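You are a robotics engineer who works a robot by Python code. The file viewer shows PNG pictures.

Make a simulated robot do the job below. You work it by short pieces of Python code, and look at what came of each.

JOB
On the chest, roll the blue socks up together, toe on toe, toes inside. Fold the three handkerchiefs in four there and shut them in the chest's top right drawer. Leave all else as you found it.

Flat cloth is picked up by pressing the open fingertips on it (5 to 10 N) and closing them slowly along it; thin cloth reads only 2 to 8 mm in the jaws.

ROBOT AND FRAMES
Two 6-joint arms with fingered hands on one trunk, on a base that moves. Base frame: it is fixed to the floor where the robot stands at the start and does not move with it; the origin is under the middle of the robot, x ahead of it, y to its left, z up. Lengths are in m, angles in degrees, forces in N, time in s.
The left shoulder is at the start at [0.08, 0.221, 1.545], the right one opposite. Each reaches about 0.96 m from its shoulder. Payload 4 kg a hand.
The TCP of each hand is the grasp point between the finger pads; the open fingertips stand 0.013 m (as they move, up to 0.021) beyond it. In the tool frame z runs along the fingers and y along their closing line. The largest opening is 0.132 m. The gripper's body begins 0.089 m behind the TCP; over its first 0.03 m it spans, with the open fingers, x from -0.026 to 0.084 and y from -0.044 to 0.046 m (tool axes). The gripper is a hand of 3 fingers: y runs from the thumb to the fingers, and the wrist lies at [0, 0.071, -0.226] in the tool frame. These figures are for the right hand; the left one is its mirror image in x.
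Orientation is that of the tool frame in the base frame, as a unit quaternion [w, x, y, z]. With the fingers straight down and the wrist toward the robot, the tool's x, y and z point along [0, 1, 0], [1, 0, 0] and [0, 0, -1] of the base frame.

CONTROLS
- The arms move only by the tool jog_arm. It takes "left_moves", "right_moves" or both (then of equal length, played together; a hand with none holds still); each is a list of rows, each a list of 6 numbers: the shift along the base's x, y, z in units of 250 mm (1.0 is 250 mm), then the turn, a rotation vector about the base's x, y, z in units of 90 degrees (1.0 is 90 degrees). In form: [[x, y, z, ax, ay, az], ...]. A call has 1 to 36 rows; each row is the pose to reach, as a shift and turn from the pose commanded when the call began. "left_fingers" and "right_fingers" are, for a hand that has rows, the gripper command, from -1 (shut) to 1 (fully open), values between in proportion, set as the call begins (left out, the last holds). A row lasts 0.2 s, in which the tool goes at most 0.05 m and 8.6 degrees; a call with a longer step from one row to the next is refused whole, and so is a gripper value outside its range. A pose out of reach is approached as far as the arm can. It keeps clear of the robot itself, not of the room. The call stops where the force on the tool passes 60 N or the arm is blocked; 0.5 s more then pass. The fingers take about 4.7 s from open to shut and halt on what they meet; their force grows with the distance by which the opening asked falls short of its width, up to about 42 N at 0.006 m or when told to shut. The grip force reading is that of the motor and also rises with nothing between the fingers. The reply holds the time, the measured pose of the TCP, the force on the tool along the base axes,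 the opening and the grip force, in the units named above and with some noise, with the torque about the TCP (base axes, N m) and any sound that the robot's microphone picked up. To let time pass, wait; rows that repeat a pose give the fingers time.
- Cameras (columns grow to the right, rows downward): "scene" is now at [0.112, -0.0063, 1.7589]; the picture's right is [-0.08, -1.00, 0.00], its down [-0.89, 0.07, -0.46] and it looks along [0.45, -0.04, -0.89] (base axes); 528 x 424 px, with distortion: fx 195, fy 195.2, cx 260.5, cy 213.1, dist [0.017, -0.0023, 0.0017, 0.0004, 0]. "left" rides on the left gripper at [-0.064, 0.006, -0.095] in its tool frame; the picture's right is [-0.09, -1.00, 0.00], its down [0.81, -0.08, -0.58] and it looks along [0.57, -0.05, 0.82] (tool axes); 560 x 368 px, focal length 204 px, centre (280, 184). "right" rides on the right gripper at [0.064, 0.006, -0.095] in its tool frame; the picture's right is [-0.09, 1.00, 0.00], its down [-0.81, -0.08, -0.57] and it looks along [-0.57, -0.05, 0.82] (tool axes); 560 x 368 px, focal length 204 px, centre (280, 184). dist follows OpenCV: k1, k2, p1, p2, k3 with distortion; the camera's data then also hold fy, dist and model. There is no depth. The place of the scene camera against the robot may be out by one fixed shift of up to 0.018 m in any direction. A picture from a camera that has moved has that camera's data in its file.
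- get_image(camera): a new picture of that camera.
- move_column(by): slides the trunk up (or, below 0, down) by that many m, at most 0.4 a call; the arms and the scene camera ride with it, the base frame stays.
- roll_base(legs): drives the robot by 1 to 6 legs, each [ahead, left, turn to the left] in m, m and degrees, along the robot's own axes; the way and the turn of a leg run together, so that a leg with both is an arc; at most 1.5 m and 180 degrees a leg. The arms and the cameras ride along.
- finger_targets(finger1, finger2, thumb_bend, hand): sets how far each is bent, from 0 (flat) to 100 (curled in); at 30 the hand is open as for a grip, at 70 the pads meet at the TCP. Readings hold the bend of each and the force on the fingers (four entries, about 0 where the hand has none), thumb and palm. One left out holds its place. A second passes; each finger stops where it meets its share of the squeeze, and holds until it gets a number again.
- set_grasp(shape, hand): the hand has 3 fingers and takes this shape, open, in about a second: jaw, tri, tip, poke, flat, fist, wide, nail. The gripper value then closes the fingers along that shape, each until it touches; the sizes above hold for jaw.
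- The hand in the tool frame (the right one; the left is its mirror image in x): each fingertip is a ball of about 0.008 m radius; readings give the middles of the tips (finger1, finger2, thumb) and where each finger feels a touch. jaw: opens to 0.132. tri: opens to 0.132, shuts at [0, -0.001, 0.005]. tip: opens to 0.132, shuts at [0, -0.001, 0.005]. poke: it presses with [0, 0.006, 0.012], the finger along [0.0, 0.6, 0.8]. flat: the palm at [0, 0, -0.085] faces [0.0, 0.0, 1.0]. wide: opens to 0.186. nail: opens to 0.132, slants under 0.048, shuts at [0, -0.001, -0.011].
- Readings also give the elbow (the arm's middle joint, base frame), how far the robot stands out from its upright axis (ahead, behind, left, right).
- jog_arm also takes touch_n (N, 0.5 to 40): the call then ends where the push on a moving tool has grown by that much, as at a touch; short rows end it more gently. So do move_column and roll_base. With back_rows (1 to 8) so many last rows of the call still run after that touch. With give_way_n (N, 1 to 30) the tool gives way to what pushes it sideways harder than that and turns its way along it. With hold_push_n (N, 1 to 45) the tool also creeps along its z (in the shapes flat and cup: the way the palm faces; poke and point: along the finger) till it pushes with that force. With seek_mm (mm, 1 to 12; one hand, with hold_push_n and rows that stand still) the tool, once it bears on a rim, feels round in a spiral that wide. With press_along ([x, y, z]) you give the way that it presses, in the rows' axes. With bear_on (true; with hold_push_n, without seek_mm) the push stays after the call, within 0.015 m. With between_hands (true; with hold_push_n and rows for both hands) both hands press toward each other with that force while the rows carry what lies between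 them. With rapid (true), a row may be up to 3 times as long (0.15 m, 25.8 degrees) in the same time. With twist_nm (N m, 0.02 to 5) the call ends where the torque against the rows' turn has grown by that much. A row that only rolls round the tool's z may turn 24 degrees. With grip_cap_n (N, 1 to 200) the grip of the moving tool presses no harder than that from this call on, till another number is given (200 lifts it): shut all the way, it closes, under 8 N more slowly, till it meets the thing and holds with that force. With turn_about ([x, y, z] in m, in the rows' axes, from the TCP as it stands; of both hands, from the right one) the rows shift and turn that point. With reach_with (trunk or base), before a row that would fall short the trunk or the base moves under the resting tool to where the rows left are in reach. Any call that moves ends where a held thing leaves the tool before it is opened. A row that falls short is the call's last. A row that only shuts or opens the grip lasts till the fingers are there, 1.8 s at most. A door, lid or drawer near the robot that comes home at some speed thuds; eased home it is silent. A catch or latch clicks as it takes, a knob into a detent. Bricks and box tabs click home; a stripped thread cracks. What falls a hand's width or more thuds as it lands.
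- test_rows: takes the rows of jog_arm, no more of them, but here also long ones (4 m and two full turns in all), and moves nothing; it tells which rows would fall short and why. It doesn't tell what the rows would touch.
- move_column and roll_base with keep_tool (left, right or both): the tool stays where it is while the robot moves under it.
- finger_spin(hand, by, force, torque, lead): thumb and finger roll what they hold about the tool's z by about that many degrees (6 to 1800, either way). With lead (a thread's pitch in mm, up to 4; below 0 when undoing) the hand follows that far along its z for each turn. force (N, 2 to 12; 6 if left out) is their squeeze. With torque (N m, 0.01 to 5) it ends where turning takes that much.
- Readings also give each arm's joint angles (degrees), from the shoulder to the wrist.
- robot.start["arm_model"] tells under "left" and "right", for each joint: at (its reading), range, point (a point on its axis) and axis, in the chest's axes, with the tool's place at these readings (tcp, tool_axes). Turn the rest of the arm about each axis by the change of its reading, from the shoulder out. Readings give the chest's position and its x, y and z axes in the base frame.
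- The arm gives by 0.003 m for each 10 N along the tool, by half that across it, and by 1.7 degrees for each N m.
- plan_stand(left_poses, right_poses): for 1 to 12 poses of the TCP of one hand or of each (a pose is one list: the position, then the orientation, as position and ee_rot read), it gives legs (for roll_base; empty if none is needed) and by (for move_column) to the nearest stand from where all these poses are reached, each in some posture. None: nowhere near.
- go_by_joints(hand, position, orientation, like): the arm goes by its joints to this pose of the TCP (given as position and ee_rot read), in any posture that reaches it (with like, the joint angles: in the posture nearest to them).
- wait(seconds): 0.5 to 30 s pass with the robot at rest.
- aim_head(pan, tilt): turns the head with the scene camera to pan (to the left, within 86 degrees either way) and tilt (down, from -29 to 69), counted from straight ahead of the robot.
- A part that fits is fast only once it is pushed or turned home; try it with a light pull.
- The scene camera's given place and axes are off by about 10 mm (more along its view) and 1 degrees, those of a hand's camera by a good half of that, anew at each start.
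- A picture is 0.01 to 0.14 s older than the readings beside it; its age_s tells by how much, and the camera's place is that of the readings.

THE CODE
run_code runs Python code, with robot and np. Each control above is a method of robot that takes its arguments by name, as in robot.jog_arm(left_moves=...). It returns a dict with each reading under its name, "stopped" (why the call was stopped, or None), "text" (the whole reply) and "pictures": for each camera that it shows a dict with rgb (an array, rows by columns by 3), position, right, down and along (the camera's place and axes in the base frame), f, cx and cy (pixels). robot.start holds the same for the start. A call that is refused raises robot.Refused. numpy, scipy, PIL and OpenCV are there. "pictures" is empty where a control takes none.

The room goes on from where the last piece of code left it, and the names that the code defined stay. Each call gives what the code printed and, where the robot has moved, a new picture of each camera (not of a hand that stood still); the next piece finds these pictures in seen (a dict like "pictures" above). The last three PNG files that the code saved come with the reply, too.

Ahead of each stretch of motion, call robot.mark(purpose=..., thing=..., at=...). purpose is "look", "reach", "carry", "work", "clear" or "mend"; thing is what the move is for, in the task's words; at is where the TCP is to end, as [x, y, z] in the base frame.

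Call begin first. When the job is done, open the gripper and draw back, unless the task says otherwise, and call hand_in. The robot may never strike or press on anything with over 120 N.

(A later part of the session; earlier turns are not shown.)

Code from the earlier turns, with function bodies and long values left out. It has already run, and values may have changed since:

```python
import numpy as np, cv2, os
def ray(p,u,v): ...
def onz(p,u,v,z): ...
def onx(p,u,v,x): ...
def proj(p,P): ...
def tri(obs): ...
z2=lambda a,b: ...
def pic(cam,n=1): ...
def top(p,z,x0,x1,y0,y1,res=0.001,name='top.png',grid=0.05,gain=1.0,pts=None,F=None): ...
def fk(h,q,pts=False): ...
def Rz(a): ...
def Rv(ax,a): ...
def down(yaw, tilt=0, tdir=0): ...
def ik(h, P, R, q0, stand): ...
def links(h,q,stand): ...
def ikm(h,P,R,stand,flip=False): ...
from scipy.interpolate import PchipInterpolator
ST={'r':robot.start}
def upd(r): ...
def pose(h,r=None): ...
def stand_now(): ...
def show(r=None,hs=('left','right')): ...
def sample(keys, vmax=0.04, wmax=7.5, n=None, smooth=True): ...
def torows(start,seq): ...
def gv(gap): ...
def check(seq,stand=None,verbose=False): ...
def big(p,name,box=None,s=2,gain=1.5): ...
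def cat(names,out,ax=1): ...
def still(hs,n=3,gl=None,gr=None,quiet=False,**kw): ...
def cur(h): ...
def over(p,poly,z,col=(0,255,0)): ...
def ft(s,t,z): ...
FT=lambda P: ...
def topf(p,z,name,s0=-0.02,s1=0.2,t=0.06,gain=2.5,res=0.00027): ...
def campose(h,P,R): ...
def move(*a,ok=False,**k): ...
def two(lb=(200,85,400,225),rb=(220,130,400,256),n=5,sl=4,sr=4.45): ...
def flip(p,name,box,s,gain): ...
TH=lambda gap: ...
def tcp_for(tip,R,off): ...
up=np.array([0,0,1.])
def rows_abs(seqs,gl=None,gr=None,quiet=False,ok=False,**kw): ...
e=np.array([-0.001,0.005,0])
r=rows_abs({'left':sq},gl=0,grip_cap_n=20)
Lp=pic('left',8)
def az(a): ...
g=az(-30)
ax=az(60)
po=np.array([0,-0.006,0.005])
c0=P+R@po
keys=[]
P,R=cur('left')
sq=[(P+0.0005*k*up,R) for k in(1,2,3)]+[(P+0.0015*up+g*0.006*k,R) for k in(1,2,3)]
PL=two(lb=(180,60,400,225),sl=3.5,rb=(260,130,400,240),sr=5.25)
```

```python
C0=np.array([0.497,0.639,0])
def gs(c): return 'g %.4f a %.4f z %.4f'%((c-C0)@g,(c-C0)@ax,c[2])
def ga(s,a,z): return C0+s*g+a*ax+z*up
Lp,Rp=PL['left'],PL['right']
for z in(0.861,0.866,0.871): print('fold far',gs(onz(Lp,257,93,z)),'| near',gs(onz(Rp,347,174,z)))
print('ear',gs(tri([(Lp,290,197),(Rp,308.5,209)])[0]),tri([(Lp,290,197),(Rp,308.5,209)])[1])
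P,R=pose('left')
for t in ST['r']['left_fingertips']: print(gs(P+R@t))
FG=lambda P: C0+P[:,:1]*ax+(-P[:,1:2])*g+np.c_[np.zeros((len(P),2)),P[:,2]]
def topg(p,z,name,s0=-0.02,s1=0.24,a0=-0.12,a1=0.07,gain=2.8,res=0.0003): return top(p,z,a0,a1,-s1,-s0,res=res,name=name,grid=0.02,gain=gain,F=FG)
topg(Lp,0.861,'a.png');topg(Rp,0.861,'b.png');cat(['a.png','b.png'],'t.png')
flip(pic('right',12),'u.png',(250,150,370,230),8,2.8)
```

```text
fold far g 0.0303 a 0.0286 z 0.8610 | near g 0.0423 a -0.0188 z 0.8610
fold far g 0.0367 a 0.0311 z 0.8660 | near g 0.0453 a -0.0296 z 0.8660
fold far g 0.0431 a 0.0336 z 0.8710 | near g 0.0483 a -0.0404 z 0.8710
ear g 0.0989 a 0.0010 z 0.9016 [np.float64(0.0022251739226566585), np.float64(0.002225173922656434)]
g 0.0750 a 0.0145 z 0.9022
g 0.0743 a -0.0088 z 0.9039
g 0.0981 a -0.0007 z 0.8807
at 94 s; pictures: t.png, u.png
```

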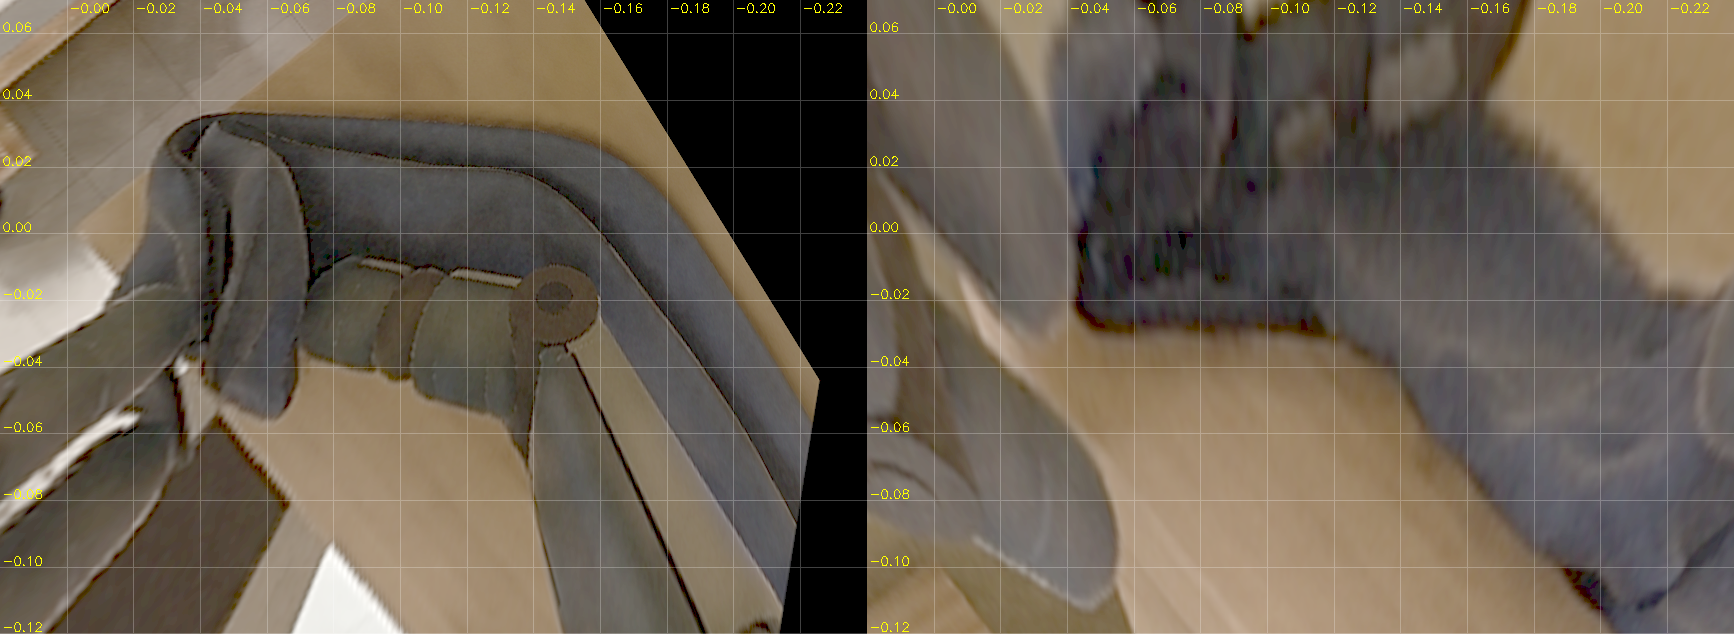

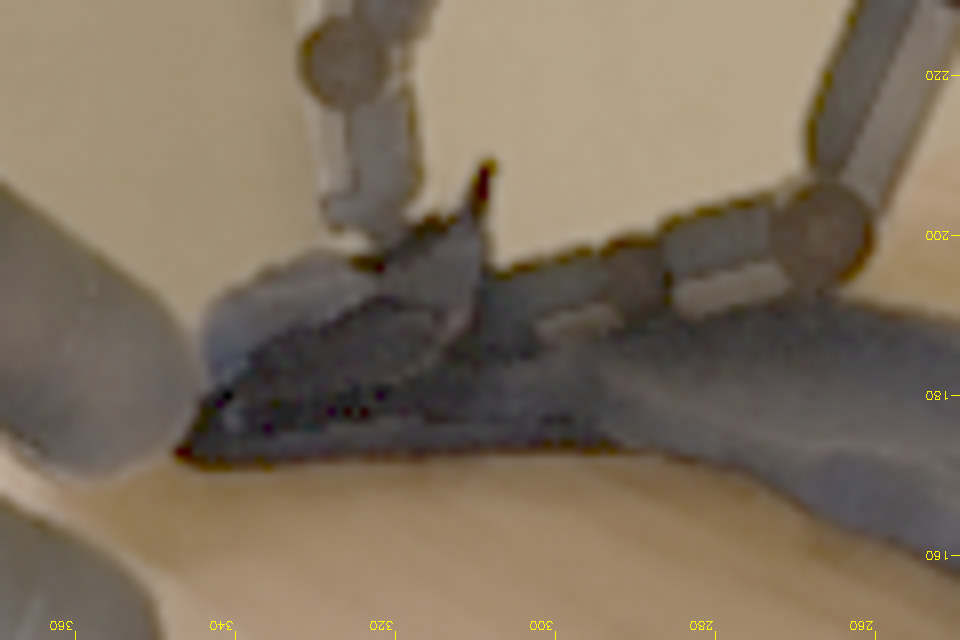

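```python
def pose_tf(thumb,fing,yaw):
    # tip centres -> TCP pose and gap; closing line from thumb to fingers
    thumb=np.array(thumb);fing=np.array(fing);d=fing-thumb;span=np.linalg.norm(d)
    tilt=np.degrees(np.arcsin(d[2]/span))   # >0: fingers higher = body leading toward the thumb side
    R=down(yaw,tilt,yaw+180)
    mid=(thumb+fing)/2
    return mid-R@np.array([0,-0.0004,0.0047]),R,span-0.0165
a0=0.002
k1=pose_tf(ga(0.113,a0,0.880),ga(0.086,a0,0.899),146)
k2=pose_tf(ga(0.132,a0,0.879),ga(0.100,a0,0.887),148)
move([k1[:2],k2[:2]],None,vmax=0.012,ok=True)
PM0=two(lb=(180,60,400,225),sl=3.5,rb=(260,130,400,240),sr=5.25); os.rename('t.png','s.png')
k3=pose_tf(ga(0.135,a0,0.900),ga(0.095,a0,0.906),149)
k4=pose_tf(ga(0.095,a0,0.912),ga(0.035,a0,0.905),150)
move([k3[:2],k4[:2]],None,gl=0.046,vmax=0.014,ok=True)
PM=two(lb=(180,60,400,225),sl=3.5,rb=(260,130,400,240),sr=5.25)
topg(PM['left'],0.866,'u.png');
```

```text
t 96.3 stopped None stand [0.1557, 0.3664, 23.1] 1.4703
  left [0.5998 0.5816 0.8869] yaw 148 z [-0.21  0.13 -0.97] F [0.1, 0.3, 0.4] gap 0.0148 gf 0.0 ff [0.1, 0.1, 0.0, 0.0, 0.0, 0.1] q [-24.7, 9.9, 0.0, 89.2, 13.0, -76.7, 148.9]
t 98.2 stopped None stand [0.1557, 0.3664, 23.1] 1.4703
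  left [0.5546 0.608  0.9126] yaw 150 z [ 0.11 -0.06 -0.99] F [0.4, -0.2, -0.5] gap 0.0454 gf 0.0 ff [0.1, 0.0, 0.0, 0.0, 0.0, 0.0] q [-13.5, -7.4, 0.0, 109.5, 30.6, -66.0, 136.7]
at 98 s; pictures: scene, left, s.png, t.png, u.png
```

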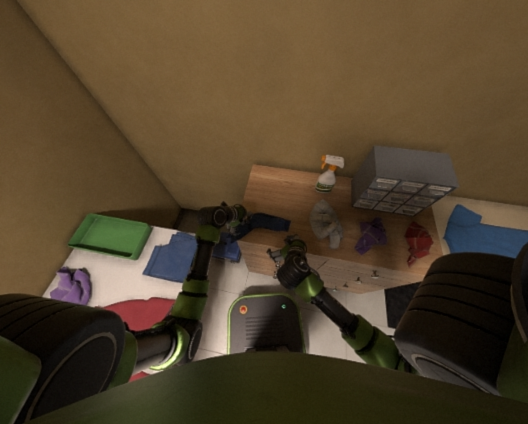

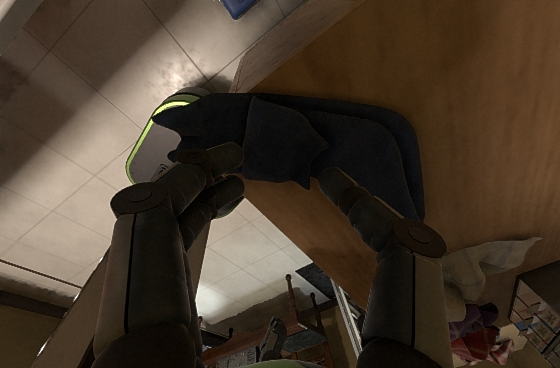

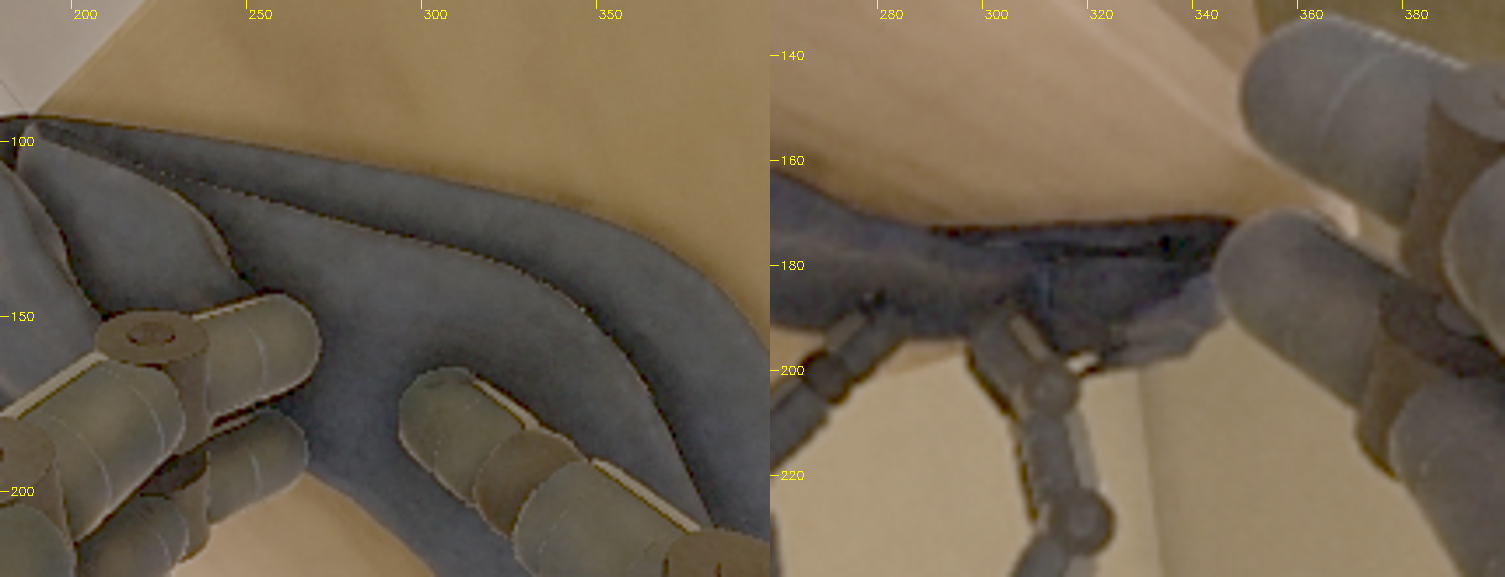

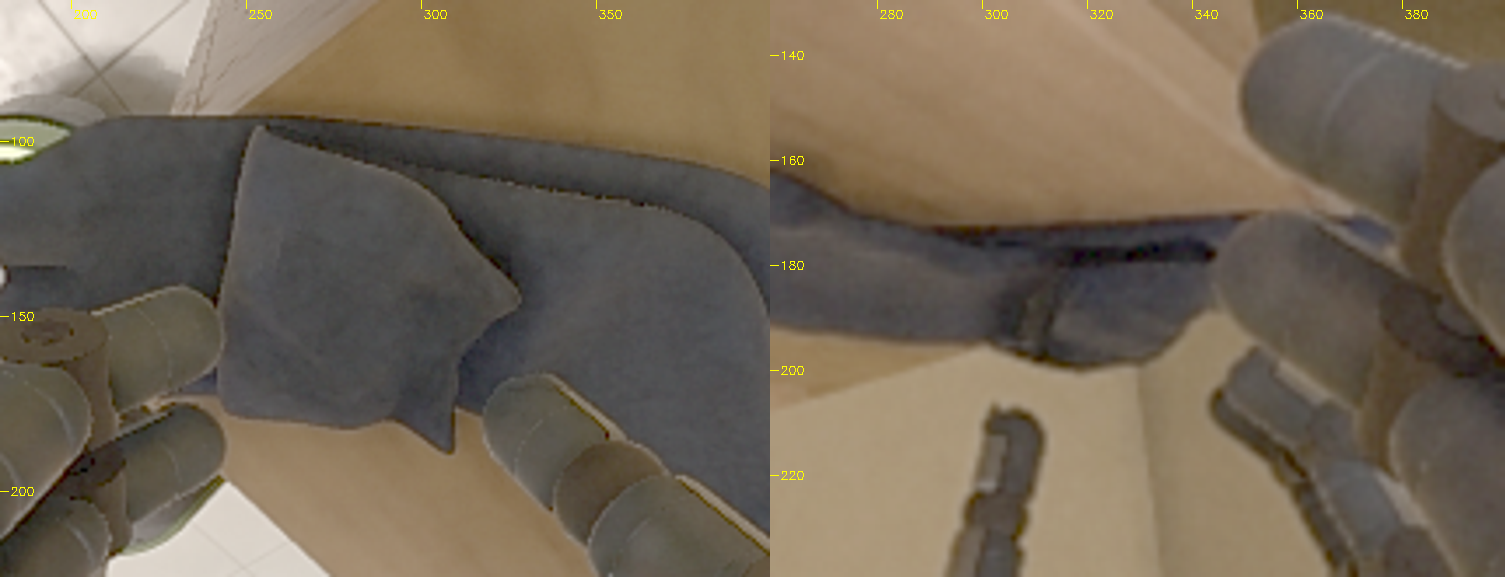

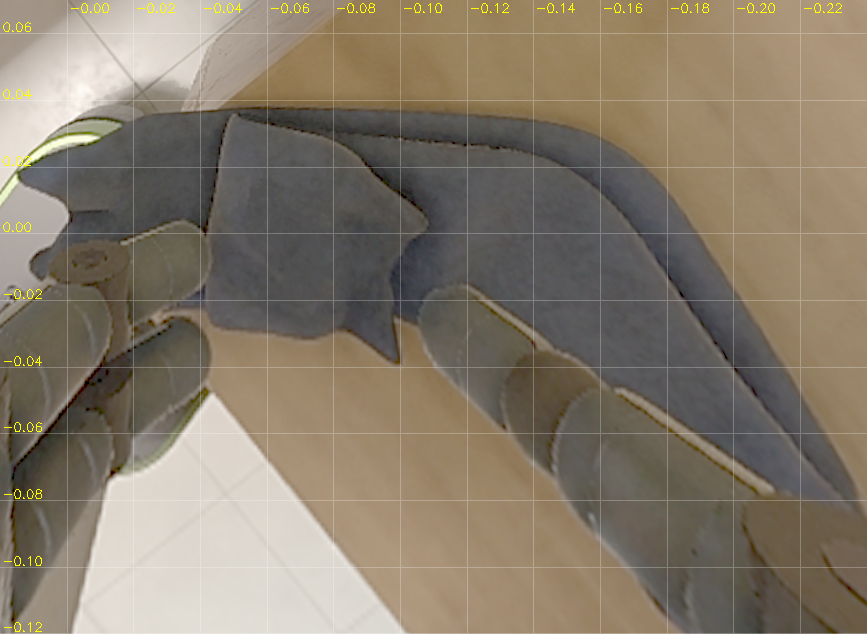

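```python
YW=146;a0=0.006
def hand_from_thumb(th,gap,tilt,yaw):
    R=down(yaw,tilt,yaw+180); return np.array(th)-R@np.array([0,-(gap/2+0.0088),0.0043]),R
def hand_from_fing(f,gap,tilt,yaw):
    R=down(yaw,tilt,yaw+180); return np.array(f)-R@np.array([0,(gap/2+0.0078),0.0052]),R
def tips(h='left'):
    P,R=pose(h); return [P+R@np.array(t) for t in ST['r'][h+'_fingertips']]
def ptips():
    print('  tips:',' | '.join(gs(t) for t in tips()))
robot.mark(purpose='mend',thing='lower toe flap of the sock roll',at=list(ga(0.02,a0,0.88)))
k1=hand_from_thumb(ga(0.075,a0,0.905),0.078,-10,YW);k2=hand_from_thumb(ga(0.064,a0,0.877),0.078,-14,YW)
Rc=cur('right')
move([k1,k2],[Rc,Rc],gl=0.078,gr=0.132,n=7,ok=True);ptips()
r=still(['left'],3,hold_push_n=3,press_along=[0,0,-1]);ptips()
PN=two(lb=(150,60,400,225),sl=3.2,rb=(280,130,420,240),sr=4.8)
```

```text
t 100.2 stopped None stand [0.1557, 0.3664, 23.1] 1.4703
  left [0.5168 0.6382 0.8694] yaw 146 z [ 0.2  -0.14 -0.97] F [-0.7, 0.0, 0.0] gap 0.0776 gf 0.0 ff [0.1, 0.1, 0.0, 0.0, 0.0, 0.0] q [-1.7, -13.6, 0.0, 105.7, 47.8, -64.0, 113.8]
  right [0.5153 0.4247 0.9356] yaw 150 z [ 0.29  0.44 -0.85] F [0.6, 0.5, 1.1] gap 0.131 gf 0.0 ff [0.0, 0.0, 0.0, 0.0, 0.0, 0.0] q [-43.2, -31.3, 0.0, 126.8, -47.0, -74.7, -67.5]
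  tips: g -0.0264 a 0.0249 z 0.8531 | g -0.0279 a 0.0000 z 0.8531 | g 0.0649 a 0.0058 z 0.8771
t 101.2 stopped None stand [0.1557, 0.3664, 23.1] 1.4703
  left [0.5162 0.6378 0.8661] yaw 146 z [ 0.2  -0.14 -0.97] F [-0.4, 0.0, 1.2] gap 0.0778 gf 0.0 ff [0.1, 0.0, 0.0, 0.1, 0.0, 0.0] q [-1.7, -13.6, 0.0, 105.1, 48.0, -63.5, 113.3]
  tips: g -0.0267 a 0.0242 z 0.8498 | g -0.0282 a -0.0006 z 0.8498 | g 0.0645 a 0.0052 z 0.8738
at 101 s; pictures: scene, right, left, t.png
```

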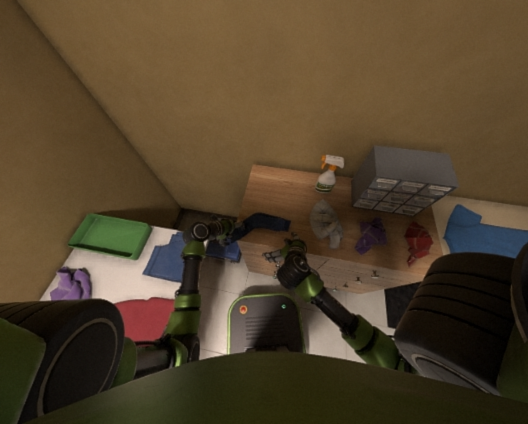

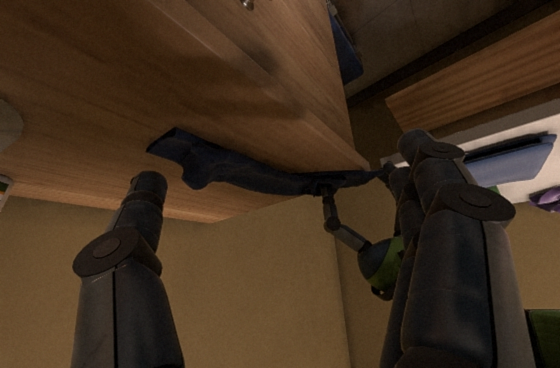

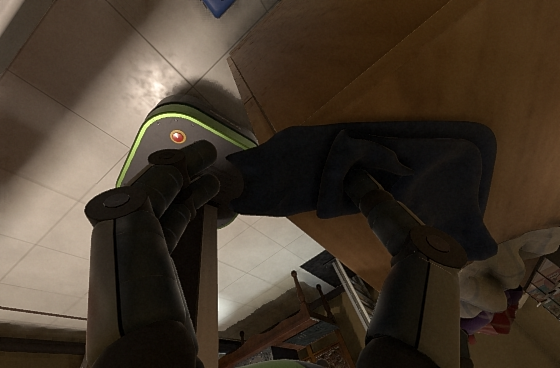

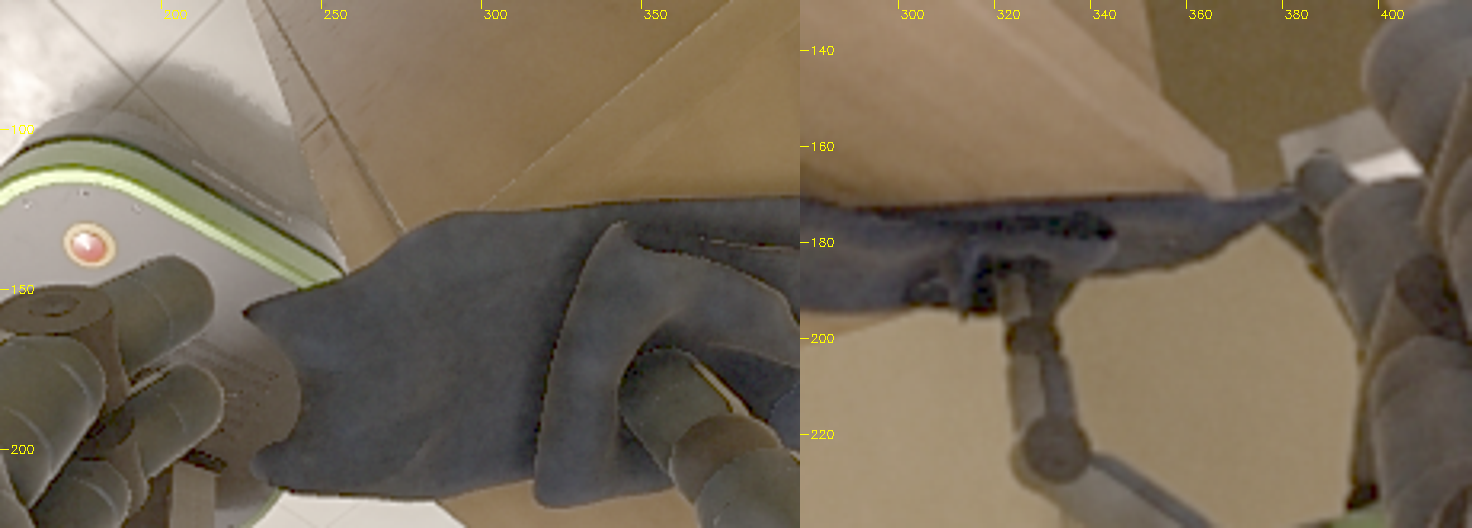

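```python
YW=150
th=tips()[2];th1=th-0.013*g
move([hand_from_thumb(th1-0.0003*up,0.078,-21,YW)],None,n=4,hold_push_n=3,press_along=[0,0,-1],ok=True);ptips()
def pivot_rows(th,gap0,gap1,tilts,yaw,dth=None):
    sq=[];n=len(tilts)
    for k,tl in enumerate(tilts):
        gp=gap0+np.sign(gap1-gap0)*min(abs(gap1-gap0),0.028*0.2*(k+1))
        sq.append(hand_from_thumb(np.array(th)+(0 if dth is None else dth[k]),gp,tl,yaw))
    return sq
th=tips()[2]
sq=pivot_rows(th+0.0005*up,0.078,0.05,[-23,-25,-26,-26,-24,-19,-12,-5],YW)
rows_abs({'left':sq},gl=0.05,ok=True);ptips()
PN=two(lb=(150,60,400,225),sl=3.2,rb=(280,130,420,240),sr=4.8)
```

```text
t 102.5 stopped None stand [0.1557, 0.3664, 23.1] 1.4703
  left [0.5045 0.6411 0.8616] yaw 150 z [ 0.31 -0.18 -0.93] F [0.5, -1.2, 0.1] gap 0.0798 gf 0.0 ff [0.1, 0.0, 0.0, 0.0, 0.0, 0.0] q [2.7, -17.8, 0.0, 105.0, 57.4, -59.0, 105.4]
  tips: g -0.0372 a 0.0182 z 0.8401 | g -0.0370 a -0.0067 z 0.8400 | g 0.0517 a 0.0054 z 0.8733
t 104.6 stopped None stand [0.1557, 0.3664, 23.1] 1.4703
  left [0.5146 0.6345 0.8758] yaw 150 z [ 0.08 -0.04 -1.  ] F [-0.8, -0.4, 2.3] gap 0.0501 gf 0.0 ff [0.0, 0.1, 0.0, 0.0, 0.0, 0.0] q [-8.0, -12.1, 0.0, 108.1, 33.7, -64.7, 128.6]
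  tips: g -0.0147 a 0.0169 z 0.8681 | g -0.0144 a -0.0075 z 0.8677 | g 0.0527 a 0.0043 z 0.8742
at 105 s; pictures: scene, left, t.png
```

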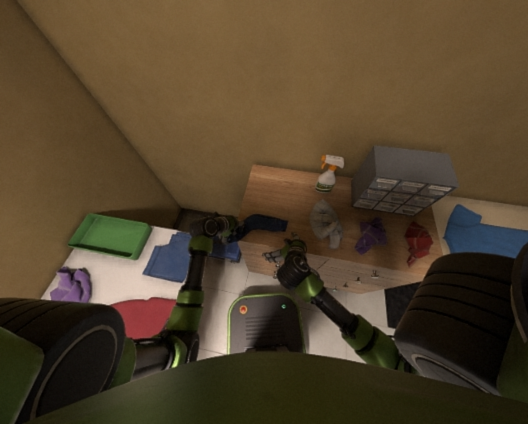

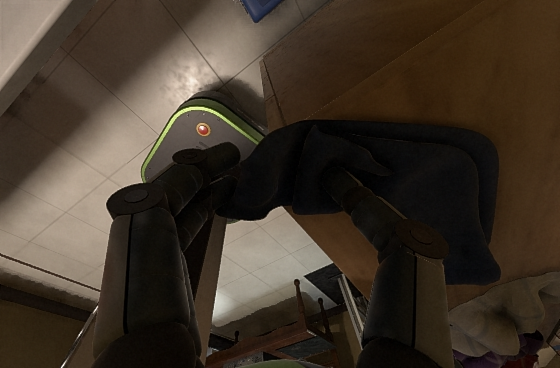

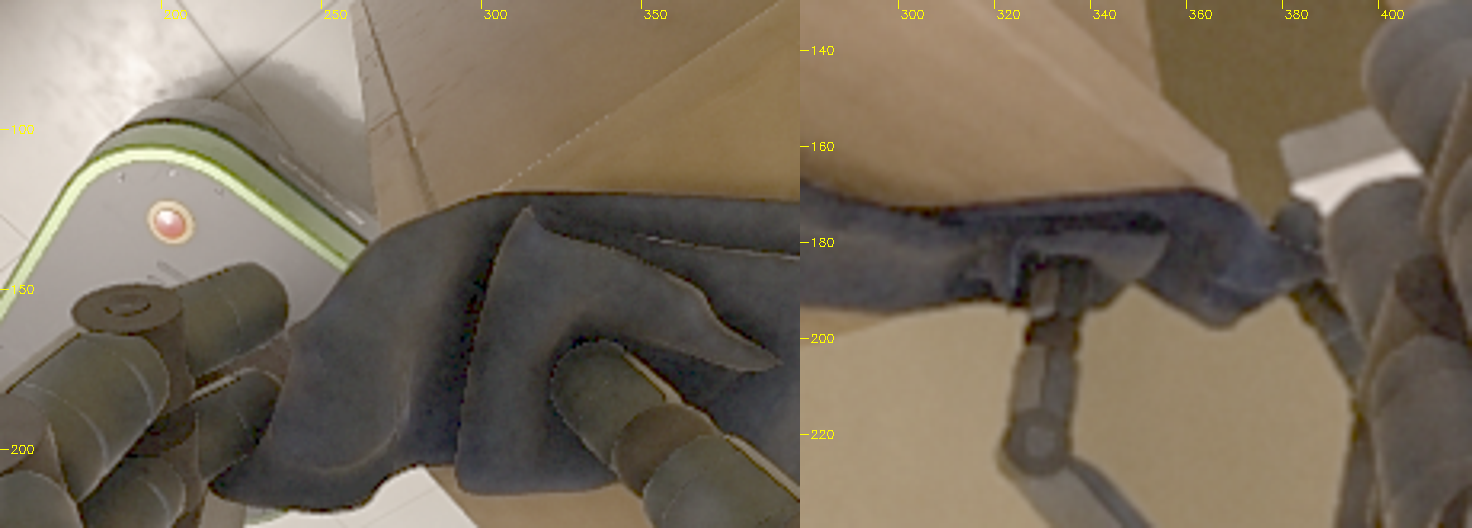

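```python
big(pic('left',15),'t.png',(190,110,330,230),8,3.2)
flip(pic('right',15),'u.png',(320,150,410,220),10,3.0)
```

```text
at 105 s; pictures: t.png, u.png
```

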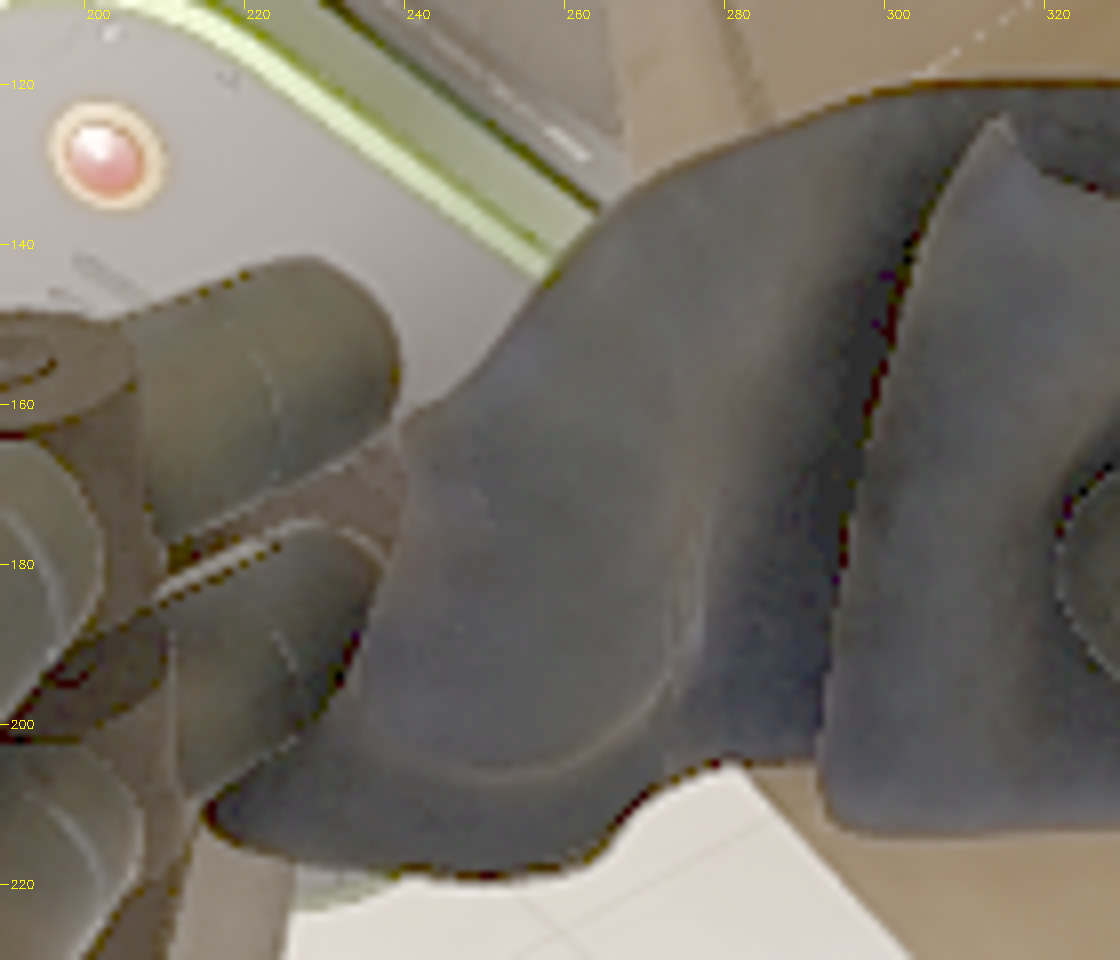

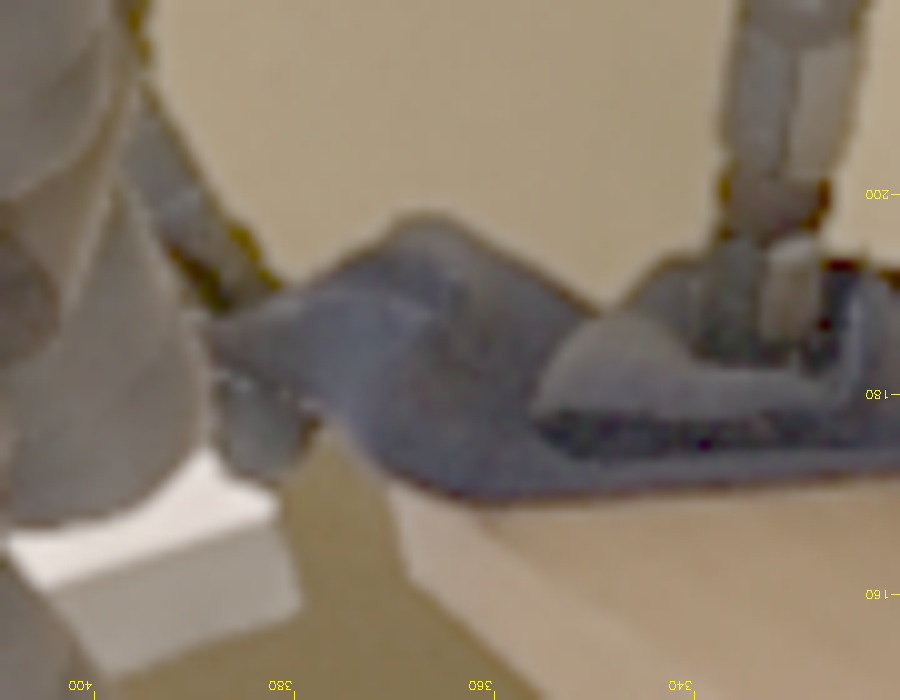

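```python
robot.mark(purpose='work',thing='roll the blue socks from the toes',at=list(ga(0.06,a0,0.89)))
th=tips()[2]
sq=pivot_rows(th+0.0005*up,0.05,0.013,[0,6,13,21,29,36,43,43],YW,dth=[0.0006*k*up for k in range(8)])
rows_abs({'left':sq},gl=0.013,ok=True);ptips()
def two(lb=(180,70,400,235),rb=(280,135,400,225),n=8,sl=4,sr=7.3):
    P={c:pic(c,n) for c in('left','right')}
    big(P['left'],'a.png',lb,sl,3.0);flip(P['right'],'b.png',rb,sr,2.8);cat(['a.png','b.png'],'t.png');return P
PN=two()
```

```text
t 106.9 stopped None stand [0.1557, 0.3664, 23.1] 1.4703
  left [0.5373 0.6205 0.8923] yaw 150 z [-0.59  0.34 -0.73] F [-0.5, 0.4, 1.0] gap 0.0126 gf 0.1 ff [0.0, 0.0, 0.0, 0.0, 0.0, 0.1] q [-26.7, 15.9, 0.0, 78.2, -1.2, -96.5, 153.4]
  tips: g 0.0309 a 0.0161 z 0.8985 | g 0.0292 a -0.0080 z 0.8983 | g 0.0534 a 0.0039 z 0.8789
at 107 s; pictures: scene, left, t.png
```

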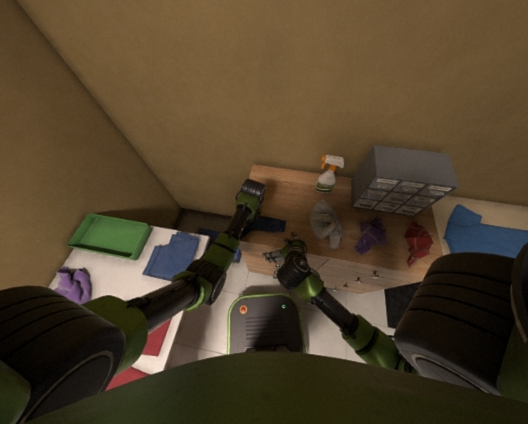

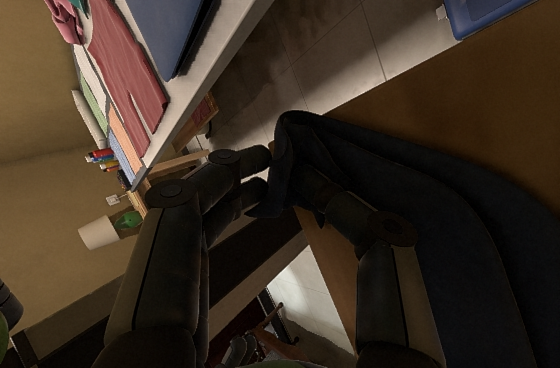

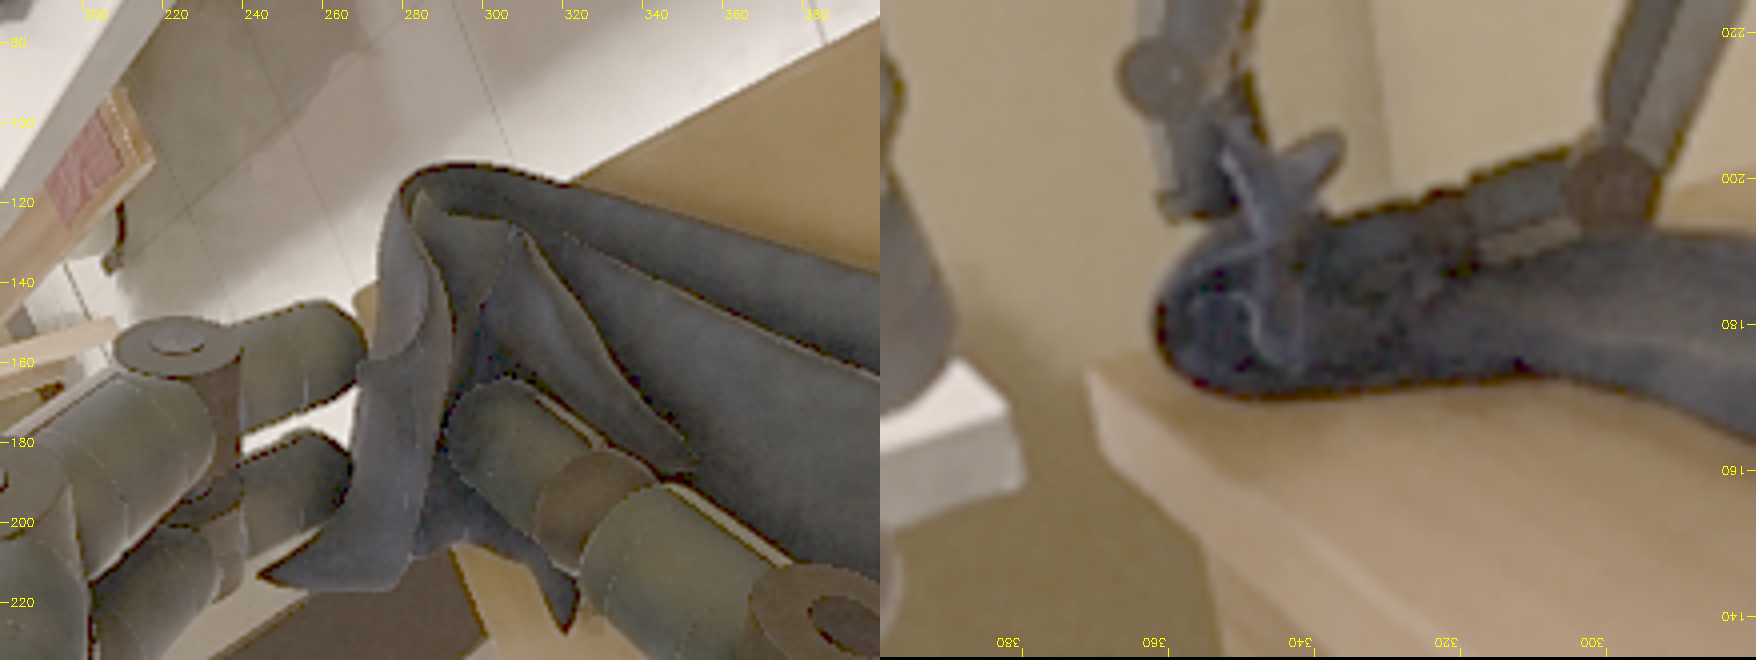

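```python
def fing_rows(f0,f1,gap0,gap1,tilts,yaw):
    sq=[];n=len(tilts)
    for k,tl in enumerate(tilts):
        gp=gap0+np.sign(gap1-gap0)*min(abs(gap1-gap0),0.028*0.2*(k+1))
        sq.append(hand_from_fing(np.array(f0)+(np.array(f1)-f0)*min(1,(k+1)/(n-1)),gp,tl,yaw))
    return sq
T=tips();f0=(T[0]+T[1])/2;f1=ga(0.036,0.004,0.8865)
sq=fing_rows(f0,f1,0.013,0.028,[35,27,19,11,3,-5,-12,-15],YW)
rows_abs({'left':sq},gl=0.028,ok=True);ptips()
PN=two()
```

```text
t 109.0 stopped None stand [0.1557, 0.3664, 23.1] 1.4703
  left [0.5472 0.6146 0.8966] yaw 150 z [ 0.22 -0.12 -0.97] F [-0.2, -0.3, -0.9] gap 0.0258 gf 0.2 ff [0.0, 0.0, 0.0, 0.0, 0.0, 0.0] q [-8.6, -11.8, 0.0, 108.3, 41.7, -58.9, 125.8]
  tips: g 0.0355 a 0.0153 z 0.8862 | g 0.0359 a -0.0082 z 0.8859 | g 0.0791 a 0.0043 z 0.8974
at 109 s; pictures: scene, left, t.png
```

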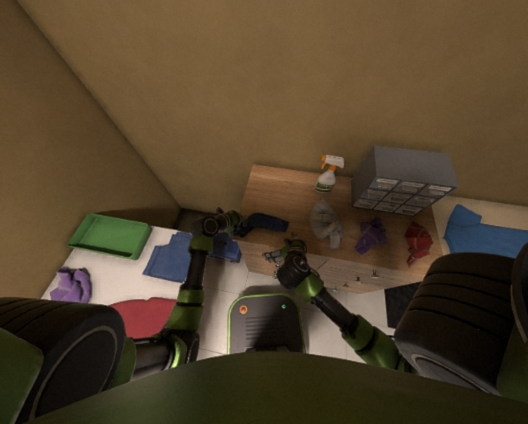

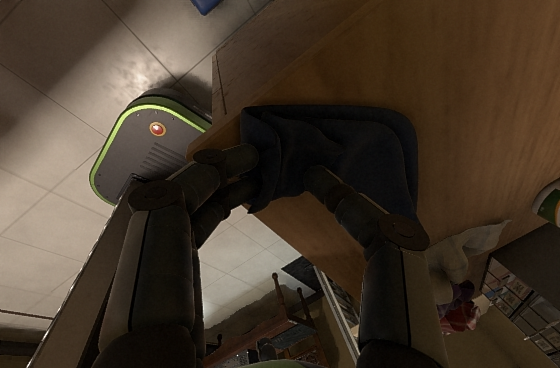

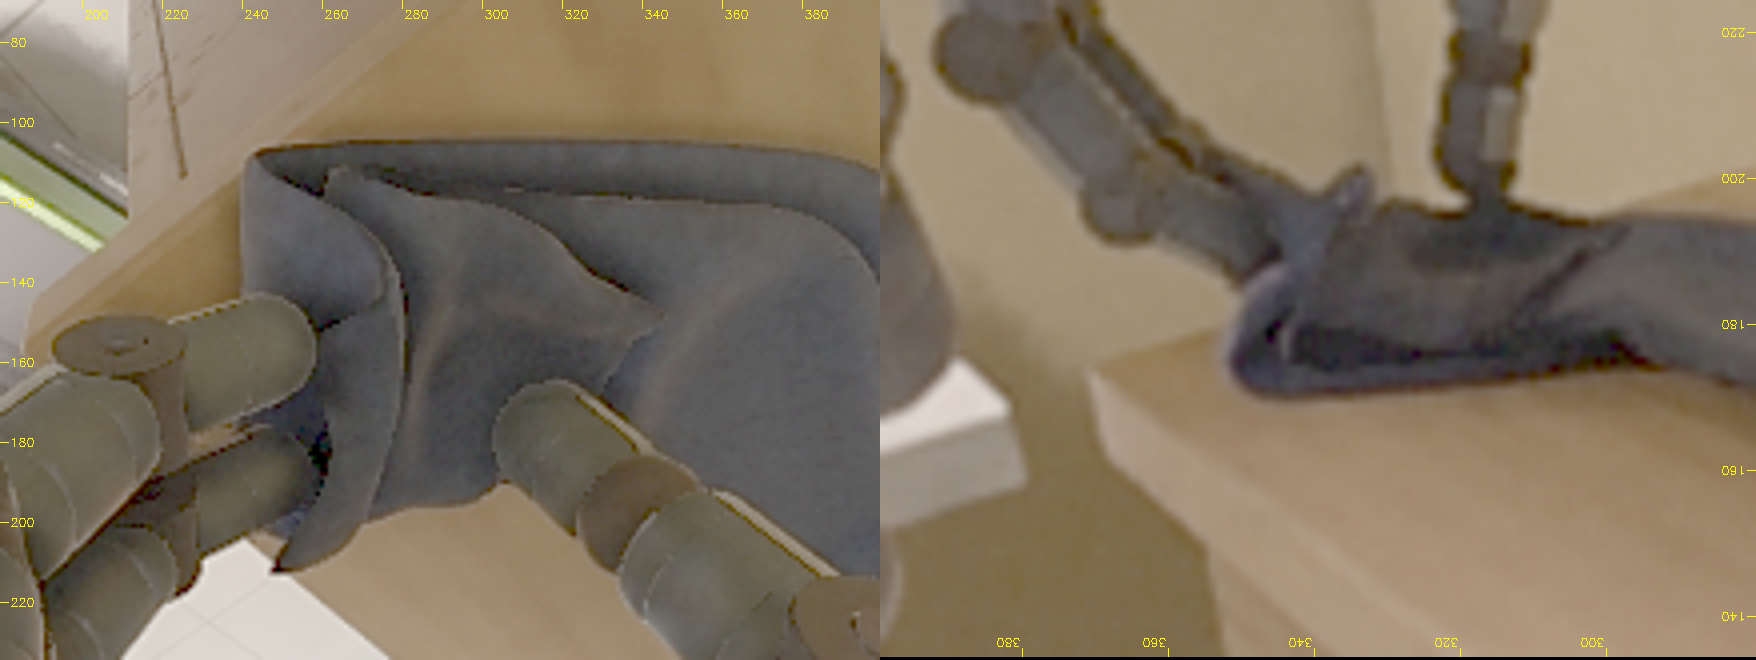

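```python
def tip_path(keys,yaws,gap_to,n,ok=True,**kw):
    # keys: list of (thumb,fingers) for the line direction and the finger path; the gap follows the motor
    pass
T=tips();f0=(T[0]+T[1])/2;g0=ST['r']['left_finger_gap']
fp=[f0,ga(0.030,0.004,0.884),ga(0.023,0.004,0.879),ga(0.020,0.004,0.873),ga(0.022,0.004,0.8700)]
n=11;sq=[]
fi=PchipInterpolator(np.linspace(0,1,5),np.array(fp))
for k in range(n):
    u=(k+1)/n;gp=min(0.08,g0+0.0056*(k+1))
    tl=np.interp(u,[0,0.55,0.8,1],[-15,-15,-10,-4.3])
    sq.append(hand_from_fing(fi(u),gp,tl,150-5*u))
rows_abs({'left':sq},gl=0.08,ok=True);ptips()
PN=two(rb=(270,135,400,225),sr=6.7)
```

```text
t 112.0 stopped None stand [0.1557, 0.3664, 23.1] 1.4703
  left [0.5566 0.6045 0.8786] yaw 145 z [ 0.06 -0.04 -1.  ] F [0.1, 0.0, -0.4] gap 0.079 gf 0.0 ff [0.1, 0.0, 0.0, 0.1, 0.1, 0.0] q [-14.3, -5.5, 0.0, 102.7, 31.8, -65.7, 130.9]
  tips: g 0.0223 a 0.0152 z 0.8701 | g 0.0206 a -0.0075 z 0.8702 | g 0.1175 a -0.0040 z 0.8784
at 112 s; pictures: scene, left, t.png
```

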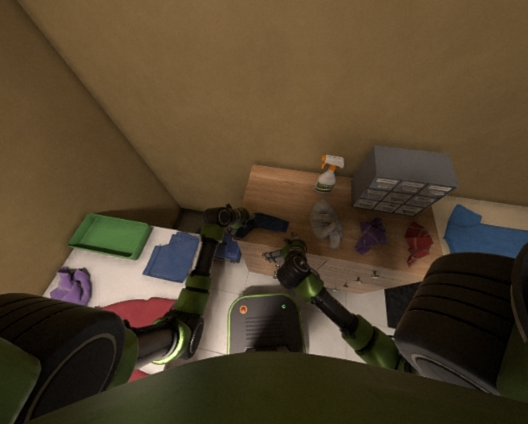

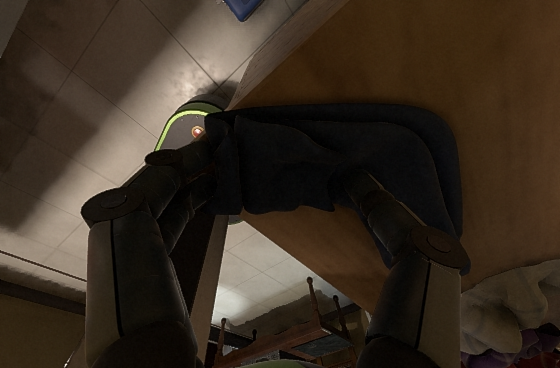

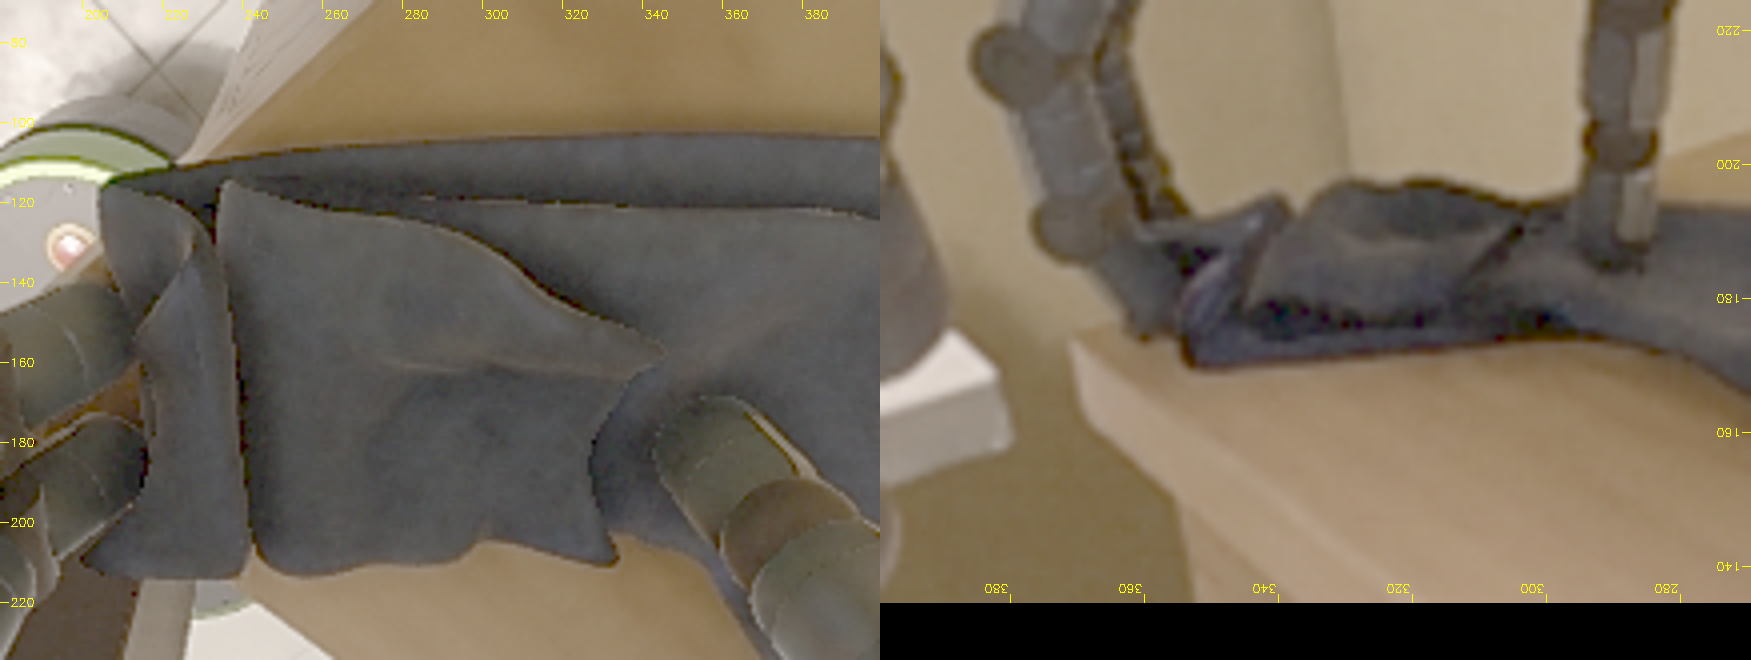

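```python
T=tips();f0=(T[0]+T[1])/2
sq=fing_rows(f0,f0+0.0005*up,0.079,0.044,[-3.6,-3.6,-3.8,-4,-4.3,-4.7,-5,-5],145)
rows_abs({'left':sq},gl=0.044,ok=True);ptips()
PN=two(rb=(270,135,400,225),sr=6.7)
```

```text
t 113.8 stopped None stand [0.1557, 0.3664, 23.1] 1.4703
  left [0.5413 0.6144 0.8782] yaw 145 z [ 0.07 -0.05 -1.  ] F [0.0, -0.5, -0.6] gap 0.0431 gf 0.0 ff [0.1, 0.1, 0.0, 0.1, 0.0, 0.1] q [-11.7, -7.7, 0.0, 104.6, 34.0, -66.5, 128.2]
  tips: g 0.0226 a 0.0153 z 0.8703 | g 0.0200 a -0.0089 z 0.8704 | g 0.0820 a -0.0021 z 0.8766
at 114 s; pictures: scene, left, t.png
```

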